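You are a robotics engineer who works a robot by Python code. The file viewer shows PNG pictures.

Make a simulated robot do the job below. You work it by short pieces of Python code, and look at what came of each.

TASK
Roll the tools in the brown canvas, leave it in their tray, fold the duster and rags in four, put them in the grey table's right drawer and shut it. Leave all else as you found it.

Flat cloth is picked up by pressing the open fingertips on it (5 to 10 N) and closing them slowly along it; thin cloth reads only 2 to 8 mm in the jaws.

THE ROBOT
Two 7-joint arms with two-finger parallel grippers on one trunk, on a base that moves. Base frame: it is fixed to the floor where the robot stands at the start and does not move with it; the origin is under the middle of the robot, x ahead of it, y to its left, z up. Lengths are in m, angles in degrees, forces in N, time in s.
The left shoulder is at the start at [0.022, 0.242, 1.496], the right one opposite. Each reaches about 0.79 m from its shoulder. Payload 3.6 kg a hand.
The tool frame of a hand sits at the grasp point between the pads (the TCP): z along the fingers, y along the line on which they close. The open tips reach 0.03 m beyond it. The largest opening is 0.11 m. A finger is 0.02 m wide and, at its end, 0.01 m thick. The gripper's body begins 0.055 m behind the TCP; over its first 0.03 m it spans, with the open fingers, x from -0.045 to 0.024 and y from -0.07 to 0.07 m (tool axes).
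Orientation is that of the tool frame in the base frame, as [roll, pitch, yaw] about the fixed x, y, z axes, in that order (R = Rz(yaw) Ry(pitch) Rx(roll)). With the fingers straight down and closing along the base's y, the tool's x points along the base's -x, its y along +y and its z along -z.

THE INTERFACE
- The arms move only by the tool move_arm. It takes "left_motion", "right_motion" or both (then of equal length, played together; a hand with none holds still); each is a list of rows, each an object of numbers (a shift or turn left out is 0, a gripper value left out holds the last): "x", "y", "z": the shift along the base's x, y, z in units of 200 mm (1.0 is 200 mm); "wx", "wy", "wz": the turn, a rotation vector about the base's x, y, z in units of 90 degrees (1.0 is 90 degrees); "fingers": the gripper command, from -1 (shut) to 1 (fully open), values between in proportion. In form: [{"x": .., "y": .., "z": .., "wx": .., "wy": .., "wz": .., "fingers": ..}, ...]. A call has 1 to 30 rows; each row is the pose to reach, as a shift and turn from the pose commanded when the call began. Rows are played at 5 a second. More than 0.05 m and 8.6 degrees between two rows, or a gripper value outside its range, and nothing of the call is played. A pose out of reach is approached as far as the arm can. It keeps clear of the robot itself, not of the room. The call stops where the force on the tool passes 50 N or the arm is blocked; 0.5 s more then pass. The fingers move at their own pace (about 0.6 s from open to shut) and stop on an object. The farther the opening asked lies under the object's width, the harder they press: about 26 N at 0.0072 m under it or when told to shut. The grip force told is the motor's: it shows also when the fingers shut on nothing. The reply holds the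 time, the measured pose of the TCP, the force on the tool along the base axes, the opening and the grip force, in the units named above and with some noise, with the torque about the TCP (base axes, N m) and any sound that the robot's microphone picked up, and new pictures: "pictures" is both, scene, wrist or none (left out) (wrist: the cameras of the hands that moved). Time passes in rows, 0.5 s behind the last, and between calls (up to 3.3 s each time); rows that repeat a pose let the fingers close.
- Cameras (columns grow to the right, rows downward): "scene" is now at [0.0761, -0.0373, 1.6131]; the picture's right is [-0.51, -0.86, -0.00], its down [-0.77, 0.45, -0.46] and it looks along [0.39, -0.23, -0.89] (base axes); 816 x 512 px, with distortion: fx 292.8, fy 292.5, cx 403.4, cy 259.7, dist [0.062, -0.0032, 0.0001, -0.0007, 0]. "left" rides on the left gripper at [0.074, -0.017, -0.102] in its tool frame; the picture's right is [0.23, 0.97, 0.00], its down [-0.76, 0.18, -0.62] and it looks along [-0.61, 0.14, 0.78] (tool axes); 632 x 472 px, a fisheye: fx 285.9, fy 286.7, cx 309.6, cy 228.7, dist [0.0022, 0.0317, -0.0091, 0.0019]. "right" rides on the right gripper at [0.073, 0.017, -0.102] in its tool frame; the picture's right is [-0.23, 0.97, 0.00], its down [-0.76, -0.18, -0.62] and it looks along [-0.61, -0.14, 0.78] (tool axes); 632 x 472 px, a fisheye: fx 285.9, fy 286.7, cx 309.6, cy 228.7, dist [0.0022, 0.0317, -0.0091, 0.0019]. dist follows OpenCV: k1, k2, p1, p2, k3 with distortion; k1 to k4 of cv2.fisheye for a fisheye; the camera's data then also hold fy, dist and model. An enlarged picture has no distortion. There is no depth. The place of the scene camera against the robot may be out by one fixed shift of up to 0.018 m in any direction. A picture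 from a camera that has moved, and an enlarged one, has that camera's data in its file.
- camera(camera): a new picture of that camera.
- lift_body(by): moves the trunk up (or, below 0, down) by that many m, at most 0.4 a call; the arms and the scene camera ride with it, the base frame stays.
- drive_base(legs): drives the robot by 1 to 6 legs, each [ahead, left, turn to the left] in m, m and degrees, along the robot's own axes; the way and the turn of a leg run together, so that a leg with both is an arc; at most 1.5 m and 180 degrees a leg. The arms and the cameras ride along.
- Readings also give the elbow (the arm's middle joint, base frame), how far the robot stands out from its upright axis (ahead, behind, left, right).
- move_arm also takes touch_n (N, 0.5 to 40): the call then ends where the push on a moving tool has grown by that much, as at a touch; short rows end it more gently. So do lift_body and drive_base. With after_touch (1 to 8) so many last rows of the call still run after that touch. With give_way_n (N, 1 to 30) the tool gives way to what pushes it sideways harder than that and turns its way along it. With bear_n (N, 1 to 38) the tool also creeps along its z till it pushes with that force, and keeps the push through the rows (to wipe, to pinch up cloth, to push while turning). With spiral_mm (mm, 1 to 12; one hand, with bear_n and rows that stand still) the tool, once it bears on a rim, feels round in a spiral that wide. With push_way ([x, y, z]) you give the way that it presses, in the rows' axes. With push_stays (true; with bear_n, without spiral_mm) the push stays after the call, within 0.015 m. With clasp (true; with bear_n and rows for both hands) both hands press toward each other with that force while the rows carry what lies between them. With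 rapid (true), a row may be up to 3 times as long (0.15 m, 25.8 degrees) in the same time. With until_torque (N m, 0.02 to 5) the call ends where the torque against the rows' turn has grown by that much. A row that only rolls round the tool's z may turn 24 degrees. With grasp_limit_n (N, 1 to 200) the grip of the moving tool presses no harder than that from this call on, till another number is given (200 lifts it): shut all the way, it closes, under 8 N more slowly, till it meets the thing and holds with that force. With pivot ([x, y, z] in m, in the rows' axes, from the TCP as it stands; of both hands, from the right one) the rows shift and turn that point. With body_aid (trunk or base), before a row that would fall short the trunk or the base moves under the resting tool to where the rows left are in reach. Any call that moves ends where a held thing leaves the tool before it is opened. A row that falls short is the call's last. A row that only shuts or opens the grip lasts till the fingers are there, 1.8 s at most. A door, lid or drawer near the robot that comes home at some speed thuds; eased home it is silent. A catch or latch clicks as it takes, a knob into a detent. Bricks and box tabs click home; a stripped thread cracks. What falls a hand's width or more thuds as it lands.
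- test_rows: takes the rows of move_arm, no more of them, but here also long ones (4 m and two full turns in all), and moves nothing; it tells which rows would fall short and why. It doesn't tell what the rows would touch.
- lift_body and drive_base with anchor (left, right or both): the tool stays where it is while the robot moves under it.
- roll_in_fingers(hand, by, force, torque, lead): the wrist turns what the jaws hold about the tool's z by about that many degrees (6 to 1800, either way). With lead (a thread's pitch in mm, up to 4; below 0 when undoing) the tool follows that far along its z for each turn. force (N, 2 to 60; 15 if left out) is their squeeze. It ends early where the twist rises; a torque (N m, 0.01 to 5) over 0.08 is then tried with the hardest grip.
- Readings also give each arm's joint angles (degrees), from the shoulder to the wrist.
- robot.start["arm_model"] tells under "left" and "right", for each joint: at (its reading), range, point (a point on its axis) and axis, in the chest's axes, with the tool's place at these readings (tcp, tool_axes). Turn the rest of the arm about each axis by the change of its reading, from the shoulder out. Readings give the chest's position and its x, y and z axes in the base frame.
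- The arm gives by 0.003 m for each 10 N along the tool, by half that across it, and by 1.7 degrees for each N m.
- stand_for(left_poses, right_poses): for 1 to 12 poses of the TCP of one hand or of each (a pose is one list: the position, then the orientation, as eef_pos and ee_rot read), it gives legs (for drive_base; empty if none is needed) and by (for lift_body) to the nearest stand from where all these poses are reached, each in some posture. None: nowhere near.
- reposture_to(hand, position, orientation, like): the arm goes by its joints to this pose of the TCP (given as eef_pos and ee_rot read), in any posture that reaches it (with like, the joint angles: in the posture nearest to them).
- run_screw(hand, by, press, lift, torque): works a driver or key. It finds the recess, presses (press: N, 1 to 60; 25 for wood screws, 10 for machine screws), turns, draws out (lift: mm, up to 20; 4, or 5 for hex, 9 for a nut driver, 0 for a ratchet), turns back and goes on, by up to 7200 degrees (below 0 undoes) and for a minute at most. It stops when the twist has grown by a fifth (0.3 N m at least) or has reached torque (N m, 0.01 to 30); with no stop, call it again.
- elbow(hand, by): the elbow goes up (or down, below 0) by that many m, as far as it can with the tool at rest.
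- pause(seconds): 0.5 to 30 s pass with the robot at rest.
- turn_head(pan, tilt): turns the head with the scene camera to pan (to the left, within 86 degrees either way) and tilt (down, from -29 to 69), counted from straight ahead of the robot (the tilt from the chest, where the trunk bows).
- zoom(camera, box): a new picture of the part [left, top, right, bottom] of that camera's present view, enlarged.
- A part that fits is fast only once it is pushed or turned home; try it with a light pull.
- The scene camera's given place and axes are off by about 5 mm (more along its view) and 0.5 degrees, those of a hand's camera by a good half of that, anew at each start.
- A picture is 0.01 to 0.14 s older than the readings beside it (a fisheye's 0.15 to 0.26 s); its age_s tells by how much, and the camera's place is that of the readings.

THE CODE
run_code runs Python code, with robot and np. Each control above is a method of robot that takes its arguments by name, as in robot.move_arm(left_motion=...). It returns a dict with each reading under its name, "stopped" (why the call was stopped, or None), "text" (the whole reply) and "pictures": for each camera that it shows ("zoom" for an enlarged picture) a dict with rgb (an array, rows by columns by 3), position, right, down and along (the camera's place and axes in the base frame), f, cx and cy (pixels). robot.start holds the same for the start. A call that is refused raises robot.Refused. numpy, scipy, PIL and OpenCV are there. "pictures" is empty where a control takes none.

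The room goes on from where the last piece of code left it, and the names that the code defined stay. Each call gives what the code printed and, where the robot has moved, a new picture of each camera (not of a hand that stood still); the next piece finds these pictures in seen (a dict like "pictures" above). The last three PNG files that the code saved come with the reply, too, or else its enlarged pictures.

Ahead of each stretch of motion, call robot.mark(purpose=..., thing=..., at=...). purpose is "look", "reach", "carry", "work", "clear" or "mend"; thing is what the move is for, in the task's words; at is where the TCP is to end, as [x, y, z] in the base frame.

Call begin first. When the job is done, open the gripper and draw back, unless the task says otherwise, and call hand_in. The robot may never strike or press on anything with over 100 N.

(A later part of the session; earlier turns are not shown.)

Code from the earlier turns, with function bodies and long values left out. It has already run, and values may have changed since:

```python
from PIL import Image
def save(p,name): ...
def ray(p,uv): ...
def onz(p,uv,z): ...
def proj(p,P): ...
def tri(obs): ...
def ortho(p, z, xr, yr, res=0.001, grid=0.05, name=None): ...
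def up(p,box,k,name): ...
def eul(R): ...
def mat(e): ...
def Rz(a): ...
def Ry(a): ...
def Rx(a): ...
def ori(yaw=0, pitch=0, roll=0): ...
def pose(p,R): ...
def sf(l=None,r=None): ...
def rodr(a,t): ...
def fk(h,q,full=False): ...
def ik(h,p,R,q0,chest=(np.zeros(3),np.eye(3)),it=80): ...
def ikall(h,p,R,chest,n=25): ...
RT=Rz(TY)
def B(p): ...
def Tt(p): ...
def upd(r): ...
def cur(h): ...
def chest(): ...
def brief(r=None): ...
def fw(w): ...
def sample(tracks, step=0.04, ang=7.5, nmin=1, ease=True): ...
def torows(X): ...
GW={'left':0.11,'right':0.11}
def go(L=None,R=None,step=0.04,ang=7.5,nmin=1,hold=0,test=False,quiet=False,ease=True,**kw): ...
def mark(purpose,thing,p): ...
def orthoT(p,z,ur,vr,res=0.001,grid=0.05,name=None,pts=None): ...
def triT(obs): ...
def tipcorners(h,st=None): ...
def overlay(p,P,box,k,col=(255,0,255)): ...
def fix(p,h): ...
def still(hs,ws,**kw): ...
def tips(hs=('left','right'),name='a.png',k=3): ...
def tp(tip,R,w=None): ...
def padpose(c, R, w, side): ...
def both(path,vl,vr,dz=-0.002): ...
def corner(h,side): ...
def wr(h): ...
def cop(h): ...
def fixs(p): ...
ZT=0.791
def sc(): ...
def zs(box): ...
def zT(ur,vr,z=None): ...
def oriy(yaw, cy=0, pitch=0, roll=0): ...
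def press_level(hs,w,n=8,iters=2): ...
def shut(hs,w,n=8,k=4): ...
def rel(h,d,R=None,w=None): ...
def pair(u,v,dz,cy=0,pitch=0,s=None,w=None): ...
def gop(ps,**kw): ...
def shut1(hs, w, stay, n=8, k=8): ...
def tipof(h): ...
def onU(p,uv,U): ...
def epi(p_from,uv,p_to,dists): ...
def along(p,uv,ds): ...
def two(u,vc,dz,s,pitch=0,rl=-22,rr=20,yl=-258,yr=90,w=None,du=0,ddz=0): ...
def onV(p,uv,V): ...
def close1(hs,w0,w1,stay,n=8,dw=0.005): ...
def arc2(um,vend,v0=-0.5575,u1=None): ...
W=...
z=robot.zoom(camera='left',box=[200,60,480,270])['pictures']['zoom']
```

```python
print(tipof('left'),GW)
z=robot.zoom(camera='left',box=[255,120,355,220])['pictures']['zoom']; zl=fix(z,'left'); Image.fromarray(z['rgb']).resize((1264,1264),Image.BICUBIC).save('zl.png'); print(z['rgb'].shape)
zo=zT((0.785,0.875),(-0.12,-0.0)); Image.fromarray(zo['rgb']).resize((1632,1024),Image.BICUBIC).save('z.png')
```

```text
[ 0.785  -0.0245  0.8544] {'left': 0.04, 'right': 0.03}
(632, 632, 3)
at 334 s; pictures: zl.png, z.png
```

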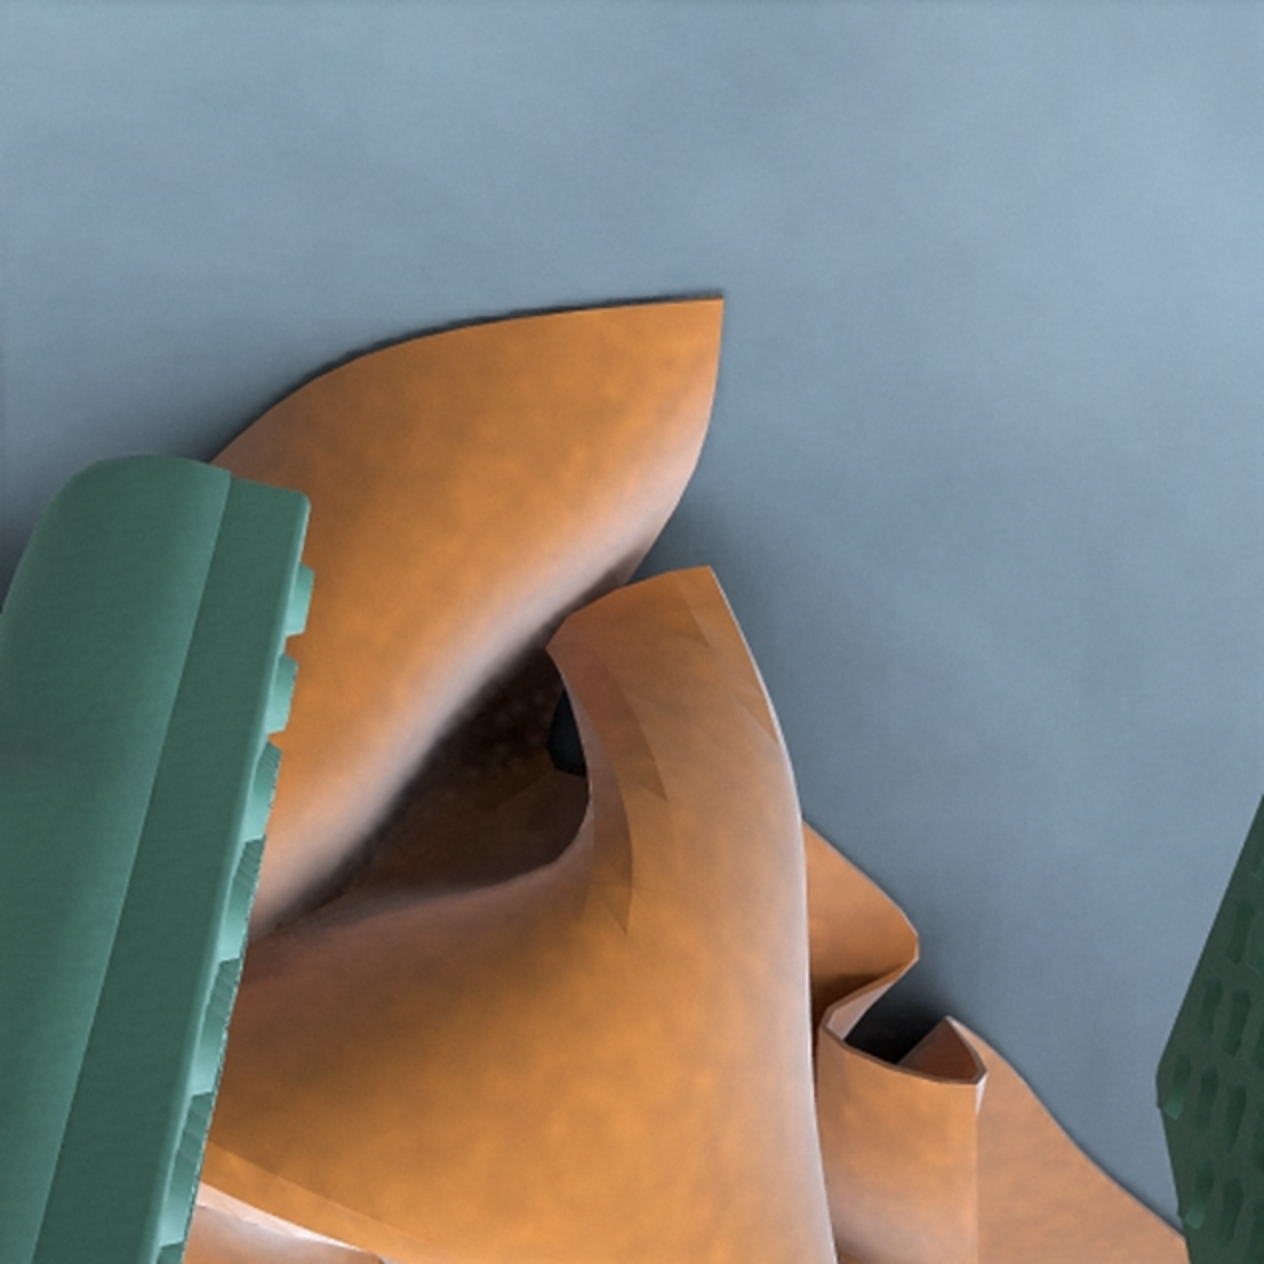

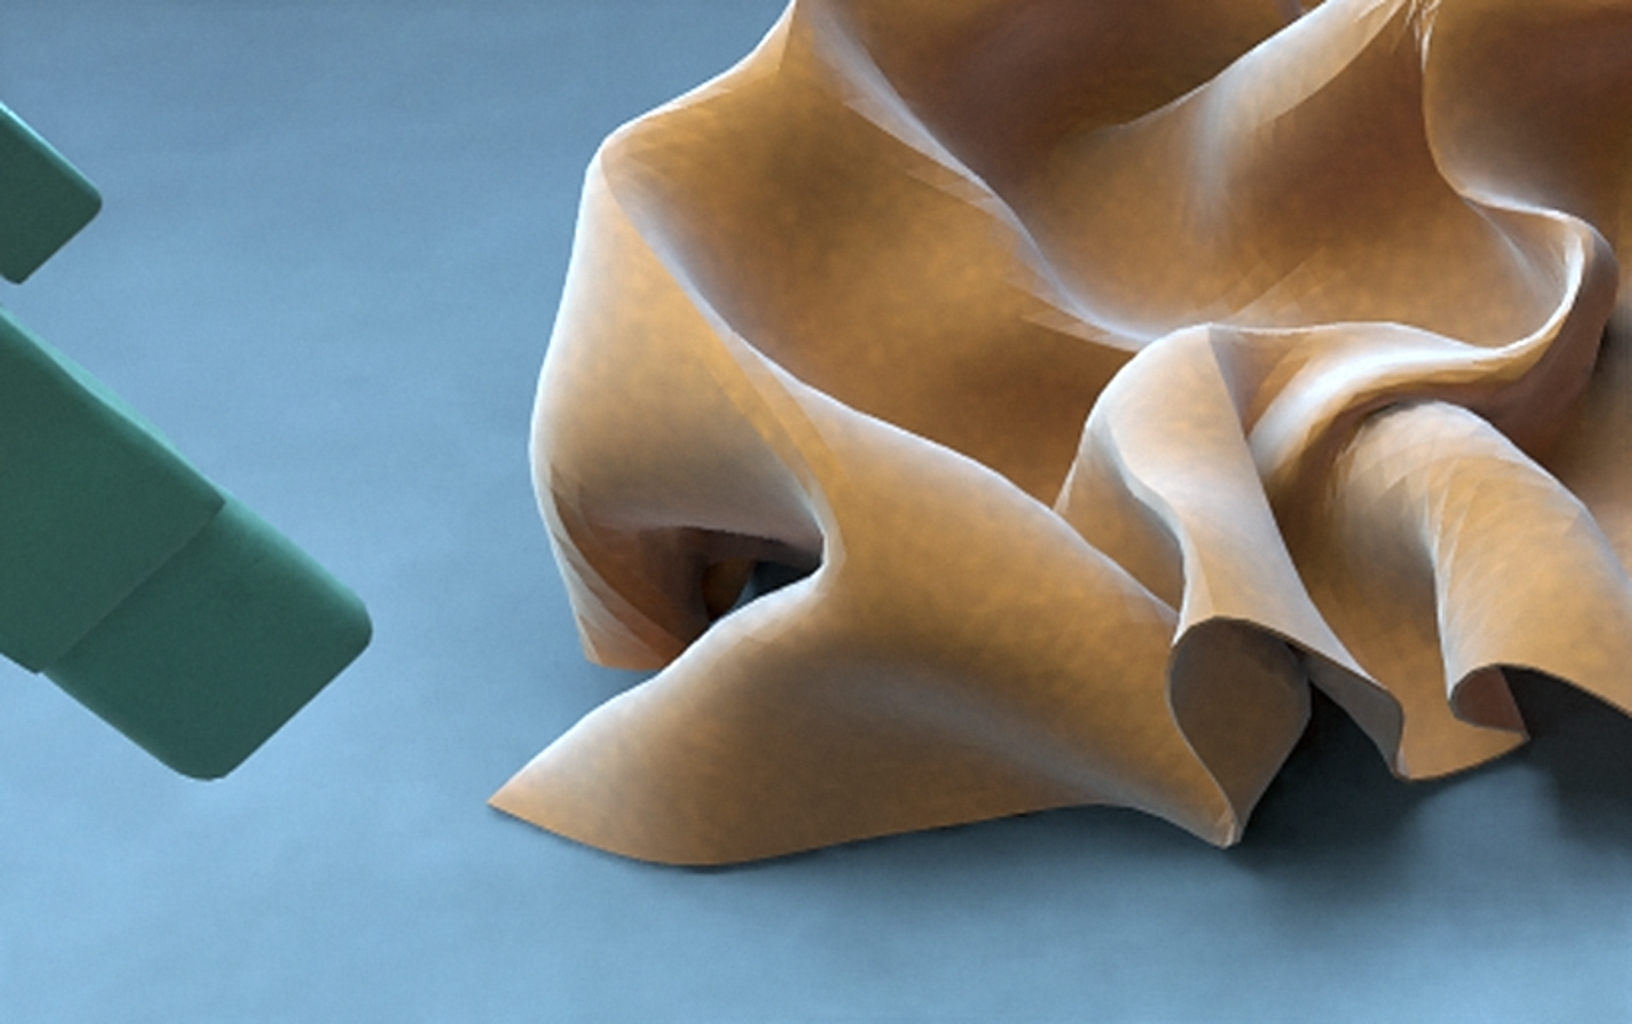

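```python
print(triT([(zl,(361,149)),(zo,(244,401.5))]))
print(triT([(zl,(355,284)),(zo,(293,330))]))
for uv in [(722,298),(500,320),(330,370),(215,460),(700,450),(630,580),(560,500),(400,660),(280,820)]:
    print(uv,np.round(Tt(onz(zl,np.array(uv)/2,0.794)),4),np.round(Tt(onz(zl,np.array(uv)/2,0.803)),4),np.round(Tt(onz(zl,np.array(uv)/2,0.811)),4))
for uv in [(488,803),(700,862),(900,832),(600,720),(720,640),(830,580)]:
    print(uv,np.round(Tt(onz(zo,np.array(uv)/2,0.792)),4),np.round(Tt(onz(zo,np.array(uv)/2,0.801)),4),np.round(Tt(onz(zo,np.array(uv)/2,0.809)),4))
```

```text
(array([ 0.804 , -0.0256,  0.795 ]), [0.0004, 0.0004])
(array([ 0.8174, -0.0337,  0.8005]), [0.0005, 0.0005])
(722, 298) [[ 0.8052 -0.0259  0.794 ]] [[ 0.7984 -0.0241  0.803 ]] [[ 0.7924 -0.0225  0.811 ]]
(500, 320) [[ 0.7996 -0.038   0.794 ]] [[ 0.7931 -0.0355  0.803 ]] [[ 0.7874 -0.0333  0.811 ]]
(330, 370) [[ 0.7974 -0.0483  0.794 ]] [[ 0.7911 -0.0453  0.803 ]] [[ 0.7854 -0.0427  0.811 ]]
(215, 460) [[ 0.7995 -0.0576  0.794 ]] [[ 0.793  -0.0541  0.803 ]] [[ 0.7873 -0.051   0.811 ]]
(700, 450) [[ 0.8147 -0.0319  0.794 ]] [[ 0.8074 -0.0298  0.803 ]] [[ 0.8009 -0.0279  0.811 ]]
(630, 580) [[ 0.8217 -0.0403  0.794 ]] [[ 0.814  -0.0377  0.803 ]] [[ 0.8072 -0.0355  0.811 ]]
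(560, 500) [[ 0.8135 -0.0411  0.794 ]] [[ 0.8063 -0.0385  0.803 ]] [[ 0.7999 -0.0362  0.811 ]]
(400, 660) [[ 0.8196 -0.0562  0.794 ]] [[ 0.8121 -0.0527  0.803 ]] [[ 0.8053 -0.0497  0.811 ]]
(280, 820) [[ 0.8278 -0.0702  0.794 ]] [[ 0.8198 -0.0661  0.803 ]] [[ 0.8127 -0.0623  0.811 ]]
(488, 803) [[ 0.806  -0.0236  0.792 ]] [[ 0.7982 -0.0302  0.801 ]] [[ 0.7912 -0.0361  0.809 ]]
(700, 862) [[ 0.7986 -0.0462  0.792 ]] [[ 0.7909 -0.0524  0.801 ]] [[ 0.784 -0.058  0.809]]
(900, 832) [[ 0.8024 -0.0644  0.792 ]] [[ 0.7946 -0.0704  0.801 ]] [[ 0.7877 -0.0756  0.809 ]]
(600, 720) [[ 0.8167 -0.0313  0.792 ]] [[ 0.8086 -0.0378  0.801 ]] [[ 0.8015 -0.0436  0.809 ]]
(720, 640) [[ 0.8271 -0.0401  0.792 ]] [[ 0.8189 -0.0465  0.801 ]] [[ 0.8115 -0.0521  0.809 ]]
(830, 580) [[ 0.835  -0.0487  0.792 ]] [[ 0.8267 -0.055   0.801 ]] [[ 0.8192 -0.0605  0.809 ]]
at 334 s; pictures: none, as the robot has not moved
```

```python
Rg=ori(-68,-6)
W=[tp([0.803,-0.037,0.828],ori(-60,-9),0.03),tp([0.8075,-0.039,0.803],Rg,0.028)]
t=go(L=W+[tp([0.808,-0.039,0.792],Rg,0.028)],test=True)
if 'every row' in t['text']:
    mark('reach','orange rag',tp([0.808,-0.039,0.794],Rg)[0])
    r=go(L=W,step=0.02,quiet=True)
    r=go(L=[tp([0.808,-0.039,0.792],Rg,0.028)],step=0.005,touch_n=2.5)
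    print(tipof('left'))
    z=robot.zoom(camera='left',box=[255,120,385,250])['pictures']['zoom']; Image.fromarray(z['rgb']).save('zl.png')
    zo=zT((0.785,0.875),(-0.12,-0.0)); Image.fromarray(zo['rgb']).save('z.png')
```

```text
6 rows: every row is in reach
t=336.6 stopped=stopped in row 4 (left hand): the force on the tool changed by as much as was asked; the commanded pose now lies on the row's line, as far along as the tool got
 l UVz=[ 0.805  -0.039   0.8259] zaxis=[ 0.11  0.   -0.99] yaxis=[0.92 0.38 0.1 ] w=0.0285 g=0.0 F=[-0.2  0.2  0.4] q=[ 68  32 -59  46  88 -90 -32] elb=[ 0.5  -0.02  1.07]
 r UVz=[ 0.6059 -0.5268  0.9385] zaxis=[ 0.    0.21 -0.98] yaxis=[-0.71  0.69  0.14] w=0.0300 g=0.1 F=[ 0.  -0.2 -0.1] q=[  62   36  -60  116  111 -119   65] elb=[ 0.48 -0.81  1.05]
 left joints allow a turn about the tool's z of: [140.0, -200.0] | stopped in row 4 (left hand): the force on the tool changed by as much as was asked; the commanded pose now lies on the row's line, as far along as the tool got
[ 0.8082 -0.0389  0.7961]
at 337 s; pictures: scene, left, zl.png, z.png
```

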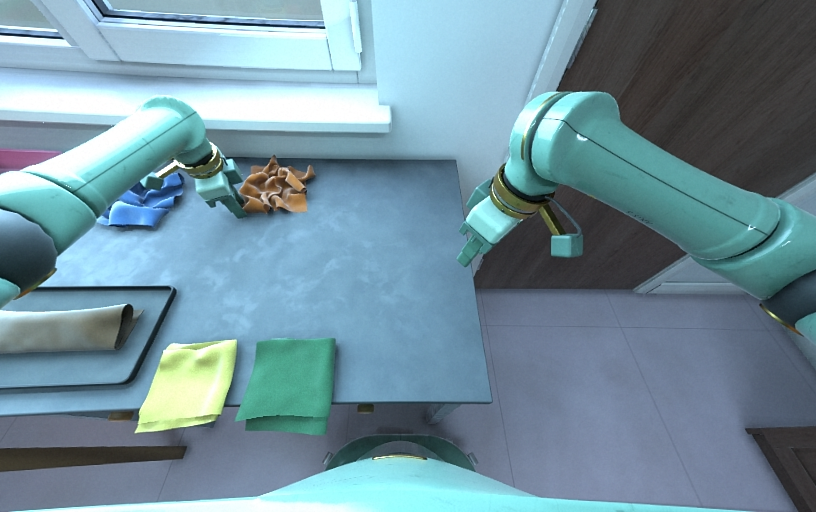

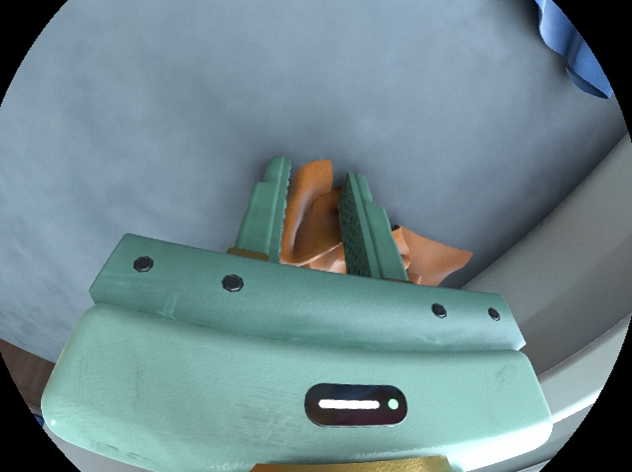

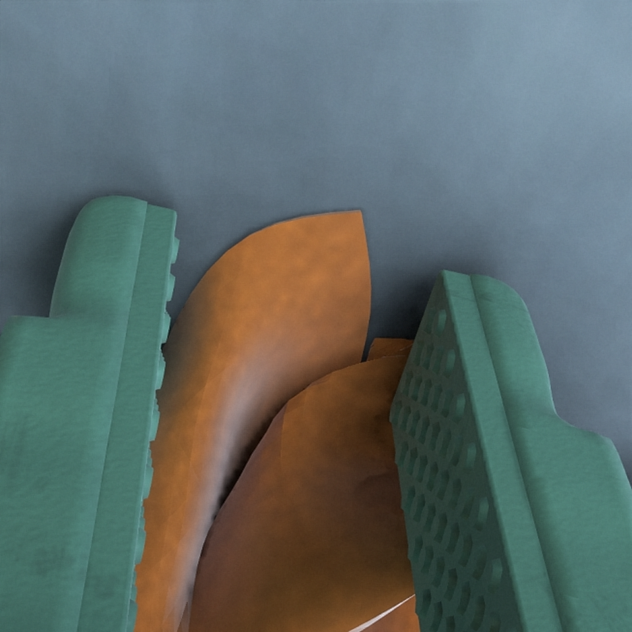

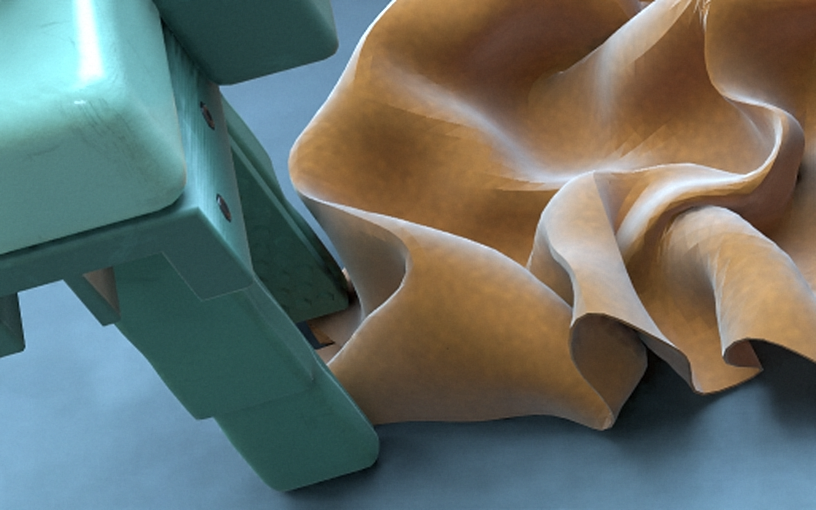

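```python
r=still(['left'],[0.02,0.012,0.005,0,0]); brief(r)
mark('carry','orange rag',tp([0.785,-0.045,0.85],ori(-70,-8))[0])
r=go(L=[tp([0.803,-0.039,0.815],Rg,0),tp([0.785,-0.045,0.855],ori(-72,-9),0)],step=0.02)
z=robot.zoom(camera='left',box=[235,100,405,270])['pictures']['zoom']; Image.fromarray(z['rgb']).save('zl.png')
zo=zT((0.76,0.98),(-0.2,0.05)); Image.fromarray(zo['rgb']).save('z.png')
```

```text
t=338.9 stopped=None
 l UVz=[ 0.805  -0.0388  0.8256] zaxis=[ 0.1   0.   -0.99] yaxis=[0.92 0.38 0.1 ] w=0.0022 g=25.8 F=[-0.2  0.1  0.2] q=[ 68  32 -59  45  88 -90 -32] elb=[ 0.5  -0.02  1.07]
 r UVz=[ 0.6062 -0.5267  0.9385] zaxis=[ 0.    0.21 -0.98] yaxis=[-0.71  0.69  0.14] w=0.0300 g=0.0 F=[ 0.1 -0.1 -0.1] q=[  62   36  -60  116  111 -119   65] elb=[ 0.48 -0.81  1.05]
 left joints allow a turn about the tool's z of: [140.0, -200.0]
t=340.2 stopped=None
 l UVz=[ 0.7789 -0.045   0.8841] zaxis=[ 0.16 -0.   -0.99] yaxis=[0.94 0.31 0.15] w=0.0022 g=25.7 F=[ 0.   0.  -0.1] q=[ 67  43 -58  70  93 -98 -22] elb=[0.47 0.03 1.08]
 r UVz=[ 0.6061 -0.5268  0.9384] zaxis=[ 0.    0.21 -0.98] yaxis=[-0.71  0.69  0.14] w=0.0300 g=0.0 F=[-0.1 -0.1 -0.2] q=[  62   36  -60  116  111 -119   65] elb=[ 0.48 -0.81  1.05]
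 left joints allow a turn about the tool's z of: [150.0, -190.0]
at 340 s; pictures: scene, left, zl.png, z.png
```

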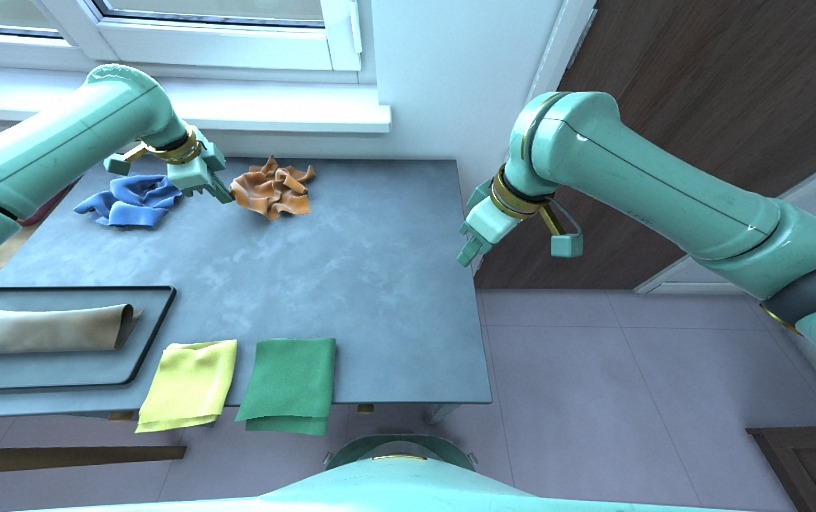

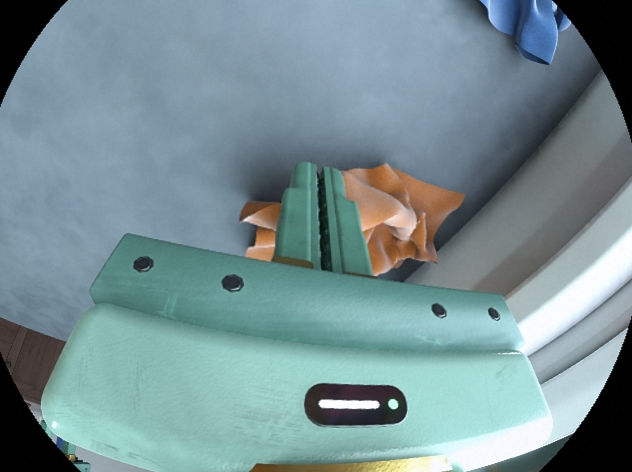

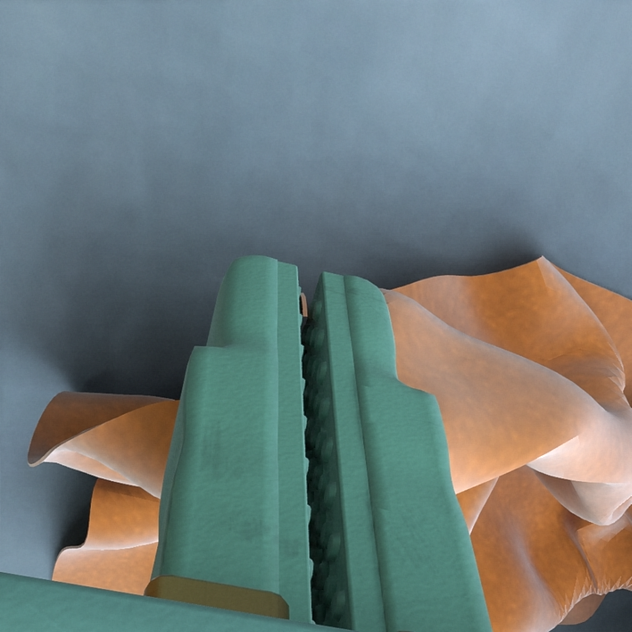

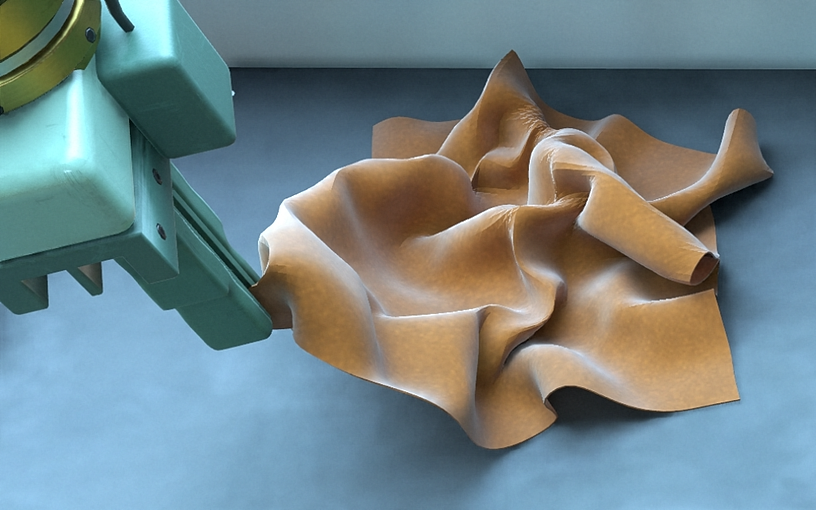

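```python
W=[tp([0.76,-0.08,0.96],ori(-50,-12,-10),0),tp([0.71,-0.16,1.08],ori(-5,-12,-28),0),tp([0.64,-0.27,1.155],ori(45,-6,-44),0),tp([0.59,-0.35,1.17],ori(85,0,-52),0)]
t=go(L=W,test=True)
W2=[tp([0.76,-0.08,0.96],ori(-105,-12,-10),0),tp([0.71,-0.16,1.08],ori(-160,-12,-28),0),tp([0.64,-0.27,1.155],ori(-215,-6,-44),0),tp([0.59,-0.35,1.17],ori(-260,0,-52),0)]
t=go(L=W2,test=True,ang=8.3)
```

```text
25 rows: every row is in reach
Traceback (most recent call last):
  File "code124", line 5, in <module>
    t=go(L=W2,test=True,ang=8.3)
  File "code12", line 61, in go
    t=robot.test_rows(**args); print(len(rows),'rows:',t['text']); return t
Refused: the rows must be a list of 1 to 30 entries
at 340 s; pictures: scene
```

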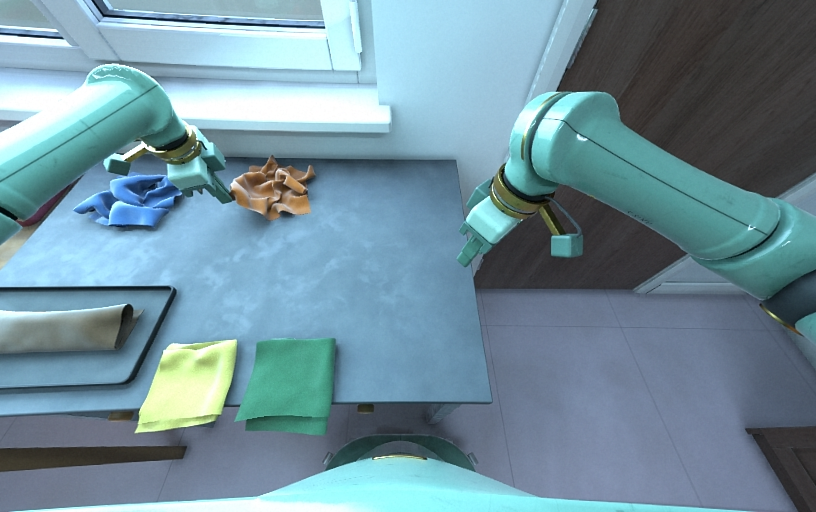

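```python
mark('carry','orange rag',W[-1][0])
r=go(L=W,hold=2)
def zbox(pts,m=0.0):
    s=sc(); uv=proj(s,B(np.array(pts,float)))
    return zs([max(0,uv[:,0].min()),max(0,uv[:,1].min()),min(816,uv[:,0].max()),min(512,uv[:,1].max())])
zo=zbox([[u,v,z] for u in (0.52,0.66) for v in (-0.22,-0.48) for z in (0.79,1.15)]); Image.fromarray(zo['rgb']).resize((1632,1024),Image.BICUBIC).save('z.png')
```

```text
t=345.8 stopped=None
 l UVz=[ 0.5909 -0.3265  1.1887] zaxis=[-0.   -0.79 -0.61] yaxis=[-1.    0.06 -0.07] w=0.0022 g=25.8 F=[-0.4  0.2 -0.1] q=[102  53 -73 119 142 -68 168] elb=[0.46 0.07 1.22]
 r UVz=[ 0.6061 -0.5267  0.9385] zaxis=[ 0.    0.21 -0.98] yaxis=[-0.71  0.69  0.14] w=0.0300 g=0.1 F=[ 0.  -0.1 -0.4] q=[  62   36  -60  116  111 -119   65] elb=[ 0.48 -0.81  1.05]
 left joints allow a turn about the tool's z of: [360.0, -30.0]
at 346 s; pictures: scene, left, z.png
```

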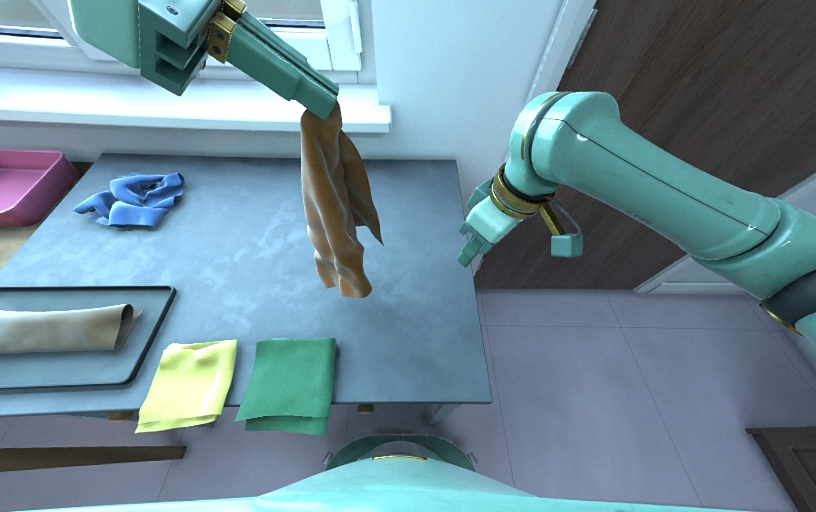

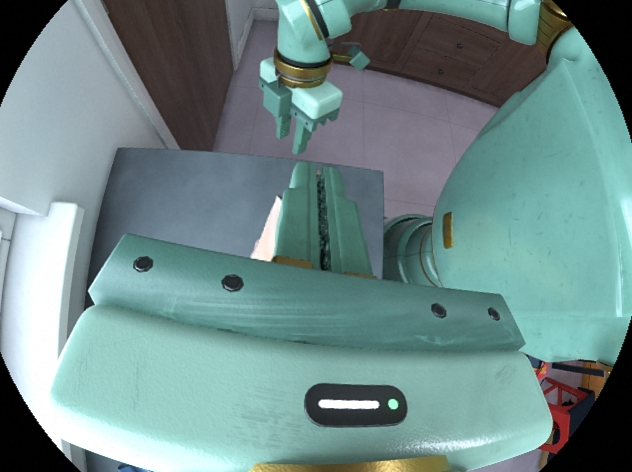

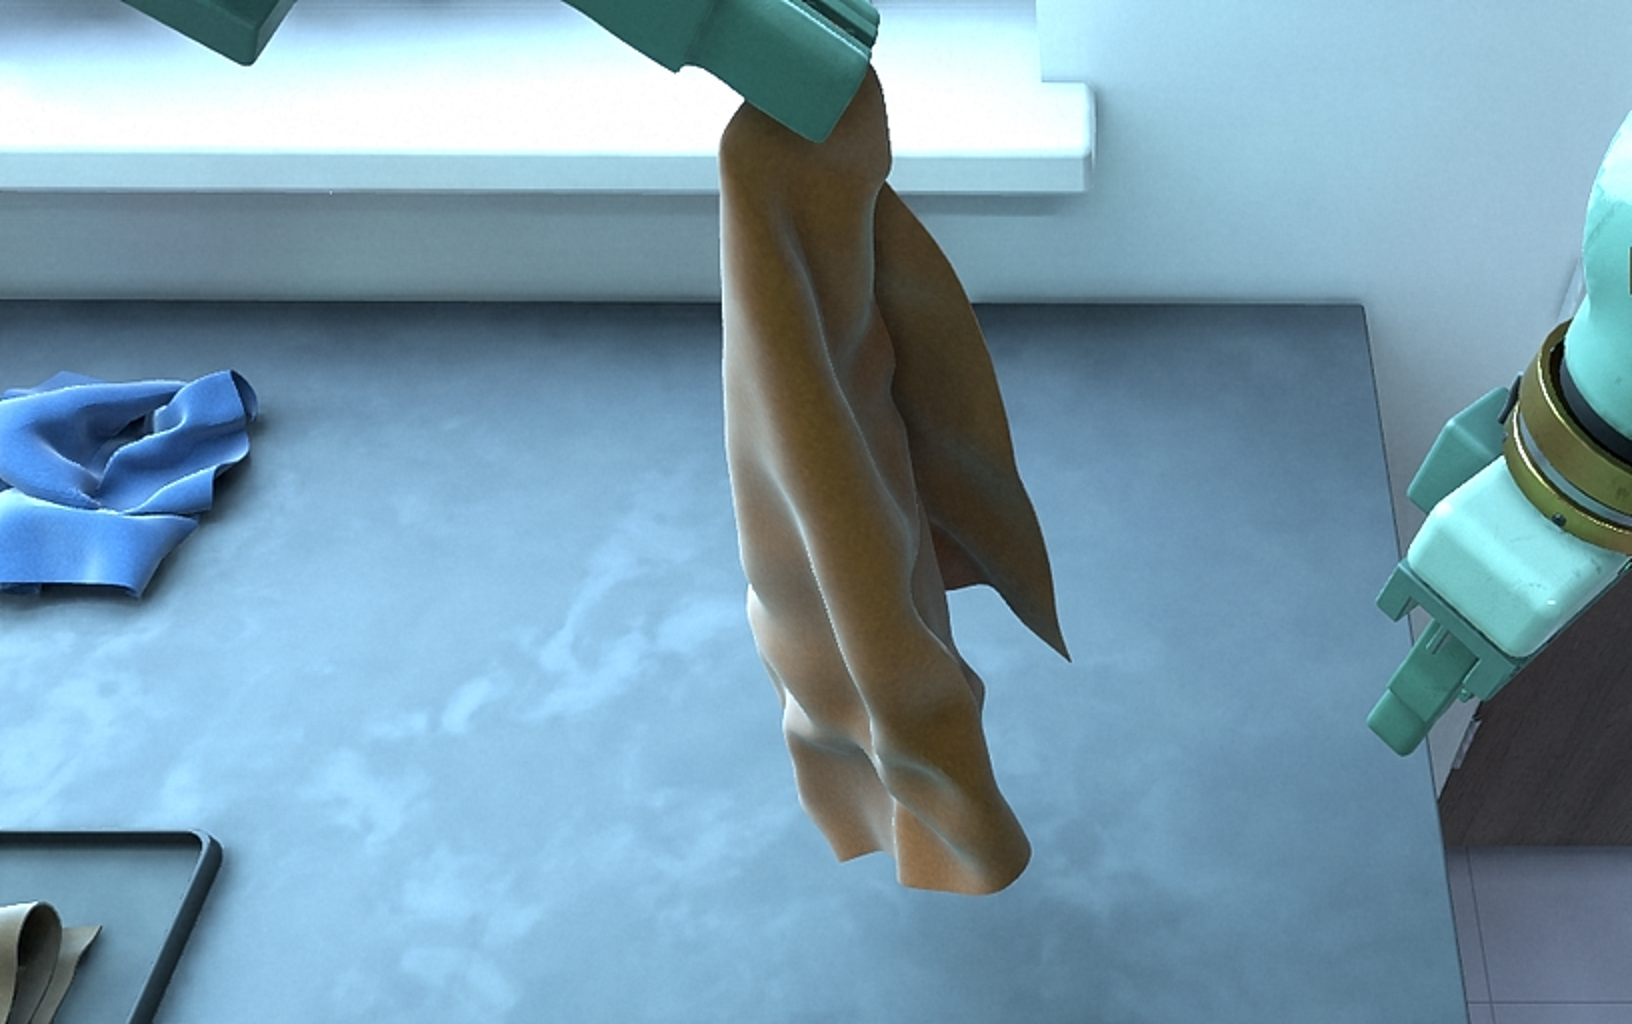

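```python
pr=wr('right'); Image.fromarray(pr['rgb']).resize((1264,944),Image.BICUBIC).save('w.png')
for u in (0.58,0.6,0.62,0.64,0.66): print(u, onU(zo,(535.5,331),u))
```

```text
0.58 [[ 0.58   -0.3879  0.9803]]
0.6 [[ 0.6    -0.3858  0.9515]]
0.62 [[ 0.62   -0.3837  0.9226]]
0.64 [[ 0.64   -0.3816  0.8938]]
0.66 [[ 0.66   -0.3795  0.8649]]
at 350 s; pictures: w.png
```

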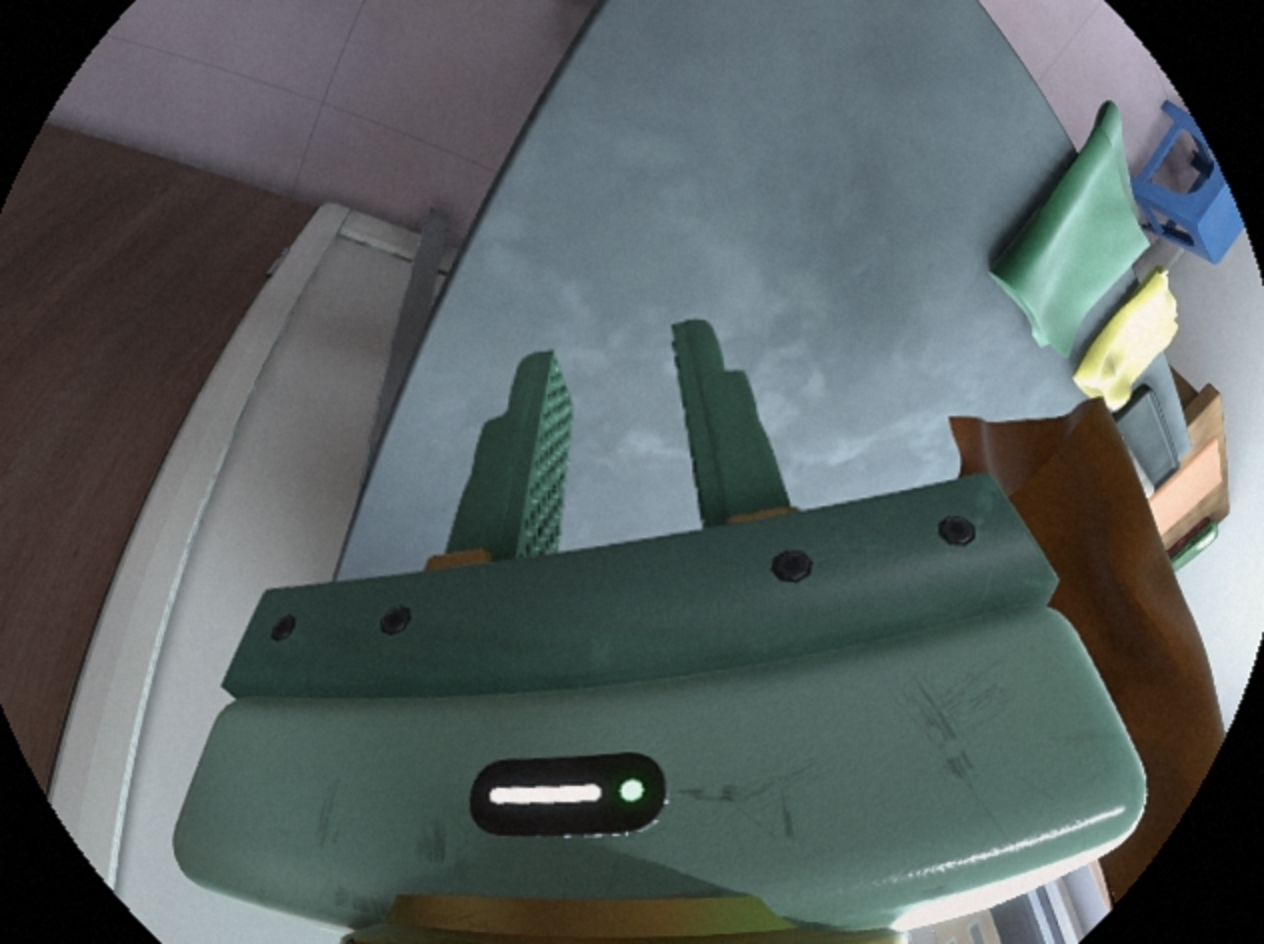

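```python
W=[tp([0.615,-0.485,0.915],ori(70,0,42),0.028),tp([0.622,-0.445,0.925],ori(90,0,70),0.026)]
t=go(R=W,test=True)
if 'every row' in t['text']:
    mark('reach','orange rag',W[-1][0])
    r=go(R=W)
z=robot.zoom(camera='right',box=[170,60,430,320])['pictures']['zoom']; zr=fix(z,'right'); Image.fromarray(z['rgb']).resize((1264,1264),Image.BICUBIC).save('zr.png')
zo=zbox([[u,v,z] for u in (0.56,0.66) for v in (-0.30,-0.47) for z in (0.85,1.02)]); Image.fromarray(zo['rgb']).resize((1632,1024),Image.BICUBIC).save('z.png')
```

```text
11 rows: every row is in reach
t=354.8 stopped=None
 l UVz=[ 0.591  -0.3264  1.1888] zaxis=[-0.   -0.79 -0.61] yaxis=[-1.    0.06 -0.07] w=0.0022 g=26.4 F=[-0.5  0.2 -0.1] q=[102  53 -73 119 142 -68 168] elb=[0.46 0.07 1.22]
 r UVz=[ 0.622  -0.4735  0.9353] zaxis=[ 0.    0.94 -0.34] yaxis=[-1.  0. -0.] w=0.0270 g=0.1 F=[ 0.5  0.3 -1.9] q=[ 25  23 -21 104 116 -89 -35] elb=[ 0.36 -0.76  0.92]
 right joints allow a turn about the tool's z of: [260.0, -150.0]
at 355 s; pictures: scene, right, zr.png, z.png
```

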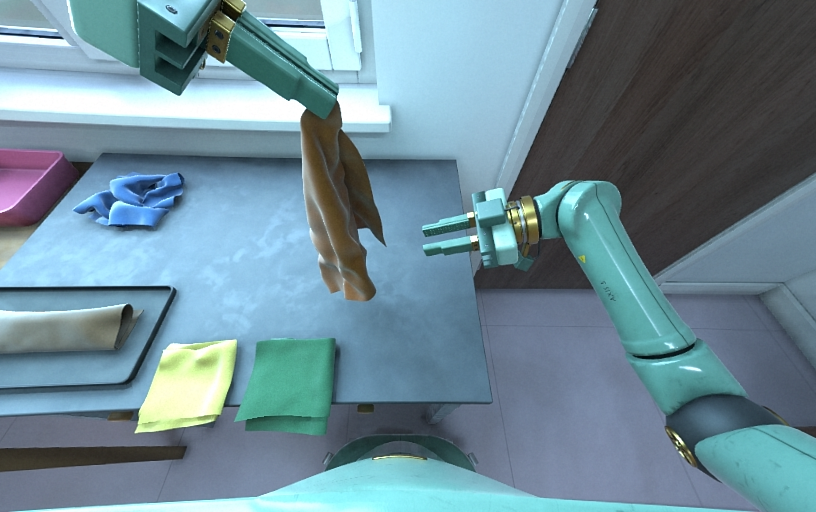

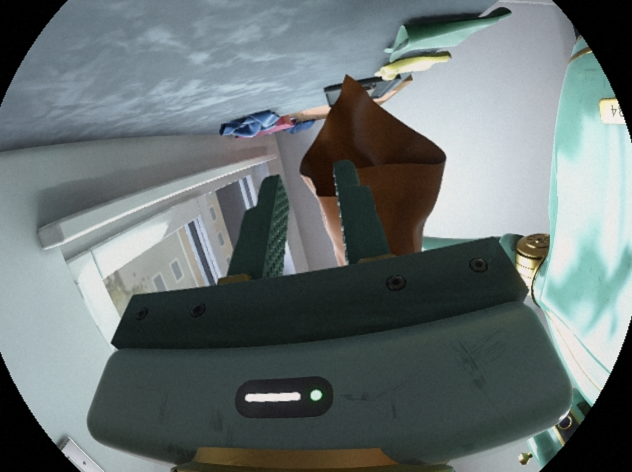

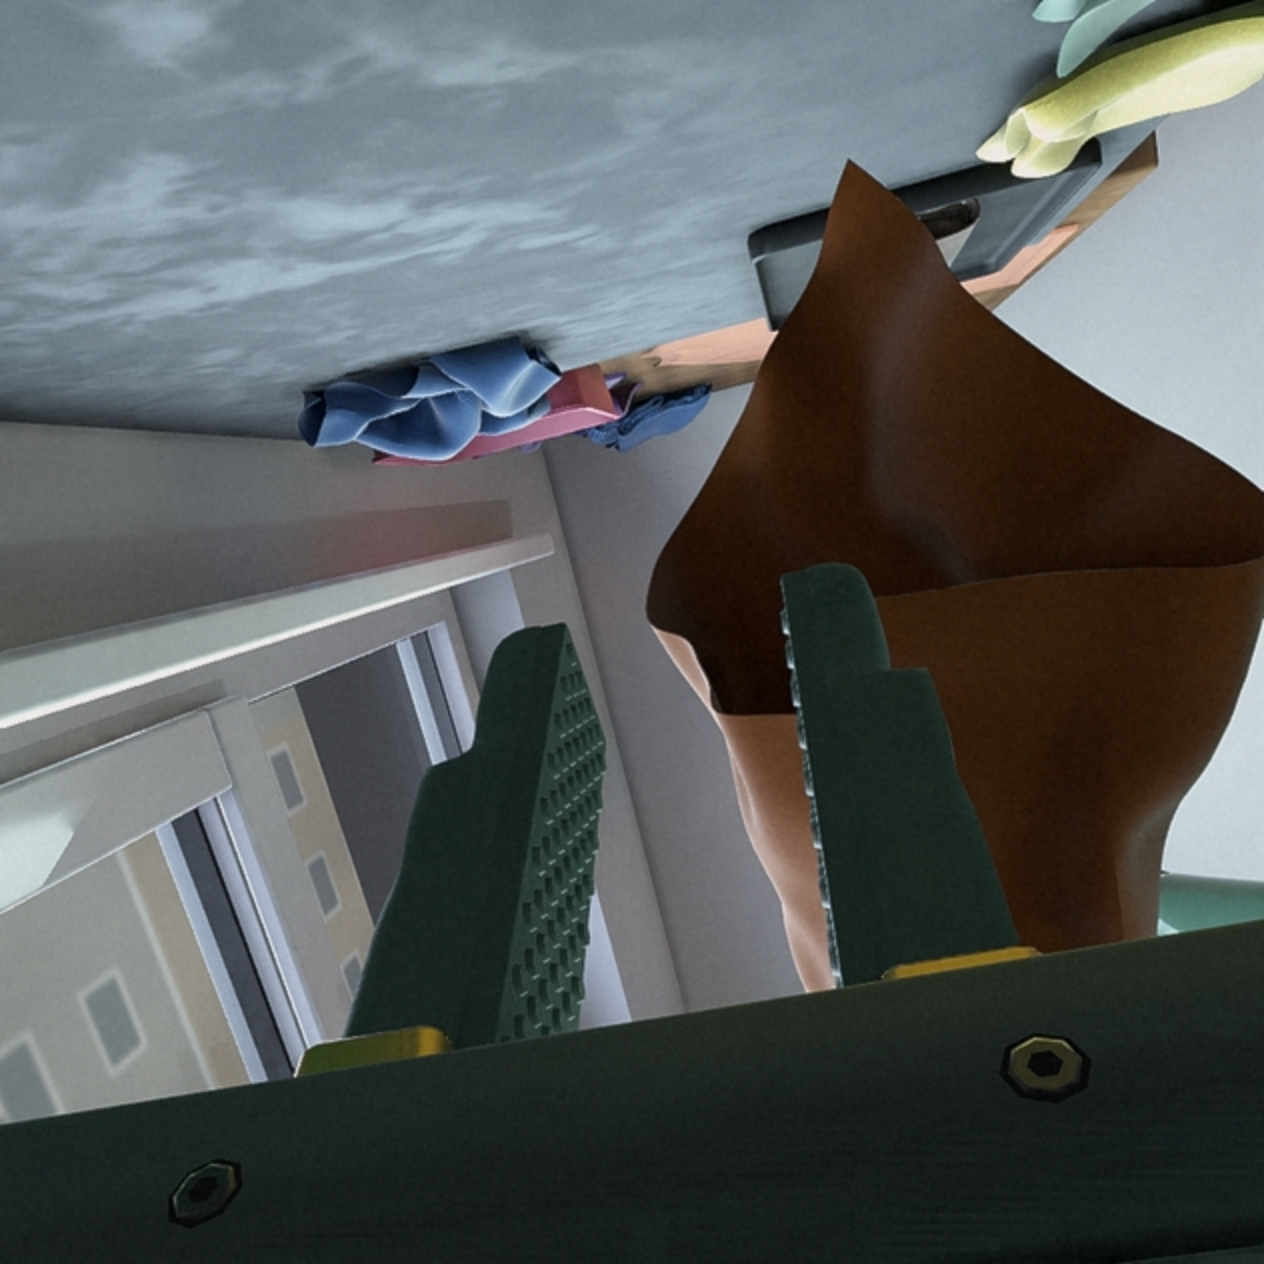

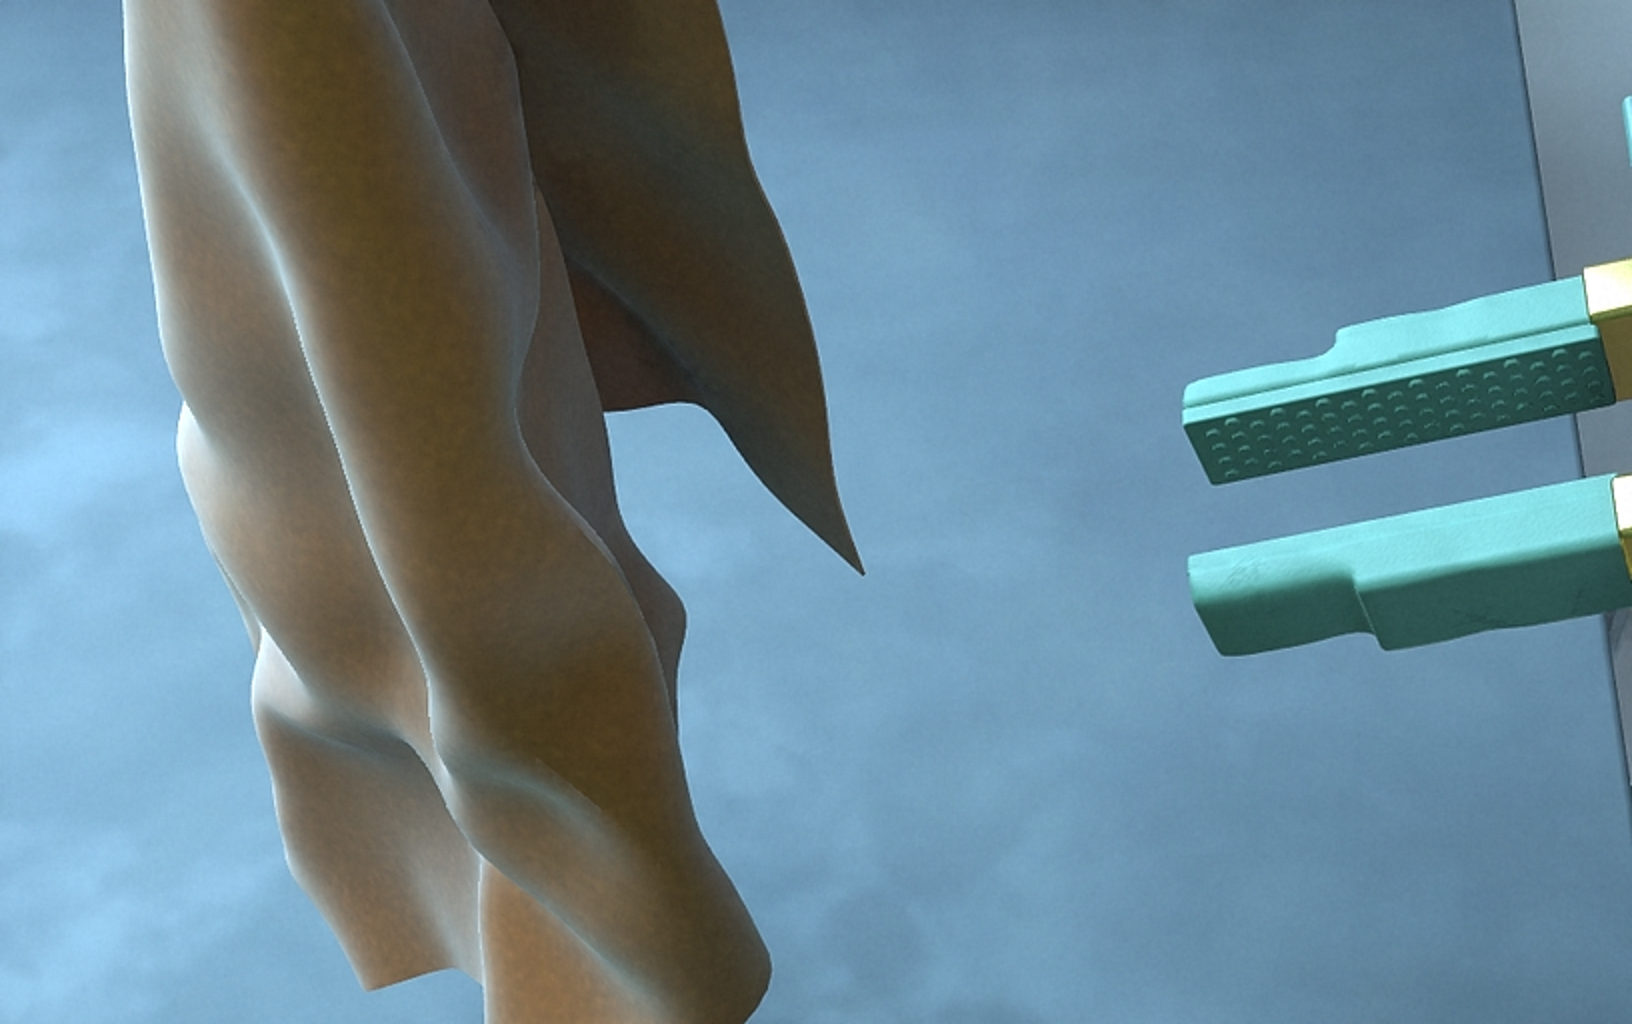

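```python
print('kink',triT([(zr,(359,356)),(zo,(350,201.5))]))
print('bottom corner',triT([(zr,(424.5,79.5)),(zo,(185,494.5))]))
for u in (0.58,0.59,0.6,0.61,0.62,0.63):
    X=onU(zo,(432,287),u); print(u,X,np.round(proj(zr,B(X))*2))
print('edge pts')
for uv in [(780,500),(820,350),(750,170)]:
  for u in (0.59,0.6,0.61,0.62,0.63):
    X=onU(zo,np.array(uv)/2,u); print(uv,u,X,np.round(proj(zr,B(X))*2))
print(tipof('left'))
```

```text
kink (array([ 0.6304, -0.3564,  0.9512]), [0.0024, 0.0024])
bottom corner (array([ 0.5754, -0.2821,  0.8385]), [0.0023, 0.0023])
0.58 [[ 0.58   -0.3885  0.9758]] [[990. 834.]]
0.59 [[ 0.59   -0.3875  0.9612]] [[924. 768.]]
0.6 [[ 0.6    -0.3864  0.9466]] [[857. 701.]]
0.61 [[ 0.61   -0.3854  0.932 ]] [[788. 633.]]
0.62 [[ 0.62   -0.3844  0.9174]] [[719. 563.]]
0.63 [[ 0.63   -0.3834  0.9028]] [[647. 493.]]
edge pts
(780, 500) 0.59 [[ 0.59   -0.3752  0.9819]] [[933. 849.]]
(780, 500) 0.6 [[ 0.6    -0.3737  0.9681]] [[871. 792.]]
(780, 500) 0.61 [[ 0.61   -0.3721  0.9543]] [[809. 734.]]
(780, 500) 0.62 [[ 0.62   -0.3706  0.9406]] [[746. 675.]]
(780, 500) 0.63 [[ 0.63   -0.3691  0.9268]] [[683. 615.]]
(820, 350) 0.59 [[ 0.59   -0.3839  1.019 ]] [[ 965. 1033.]]
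(820, 350) 0.6 [[ 0.6    -0.3827  1.0068]] [[906. 984.]]
(820, 350) 0.61 [[ 0.61   -0.3815  0.9946]] [[846. 936.]]
(820, 350) 0.62 [[ 0.62   -0.3803  0.9823]] [[786. 886.]]
(820, 350) 0.63 [[ 0.63   -0.3792  0.9701]] [[725. 836.]]
(750, 170) 0.59 [[ 0.59   -0.3769  1.0568]] [[ 984. 1169.]]
(750, 170) 0.6 [[ 0.6    -0.3754  1.0461]] [[ 930. 1130.]]
(750, 170) 0.61 [[ 0.61   -0.3739  1.0354]] [[ 876. 1091.]]
(750, 170) 0.62 [[ 0.62   -0.3725  1.0247]] [[ 822. 1051.]]
(750, 170) 0.63 [[ 0.63  -0.371  1.014]] [[ 767. 1012.]]
[ 0.5909 -0.3501  1.1704]
at 355 s; pictures: none, as the robot has not moved
```

```python
tl=tipof('left'); RL=cur('left')[1]
Ll=[tp(tl,Rz(35)@RL,0)]
Rg=oriy(90,-10,0,86); d=(RT.T@Rg)[:,2]
Cp=np.array([0.619,-0.374,0.953])
Rr=[tp(Cp-0.035*d,Rg,0.028)]
t=go(L=Ll,R=Rr,test=True,ang=4)
if 'every row' in t['text']:
    mark('reach','orange rag',Rr[-1][0])
    r=go(L=Ll,R=Rr,ang=4,hold=2)
def lookR(box=[170,60,430,320],pts=None,h='right'):
    z=robot.zoom(camera=h,box=box)['pictures']['zoom']; zr=fix(z,h); Image.fromarray(z['rgb']).resize((1264,1264),Image.BICUBIC).save('zr.png')
    zo=zbox(pts); Image.fromarray(zo['rgb']).resize((1632,1024),Image.BICUBIC).save('z.png')
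    return zr,zo
zr,zo=lookR(pts=[[u,v,z] for u in (0.58,0.66) for v in (-0.32,-0.45) for z in (0.90,1.0)])
```

```text
10 rows: left hand would fall short: row 9, 10 (row 9: joint 1, 3, 7 at its end (1 is at the shoulder); short by 0.002 m and 3.0 degrees; another posture of the arm reaches the last pose; with body_aid the robot looks for a place from which the rows are in reach)
at 355 s; pictures: scene, zr.png, z.png
```

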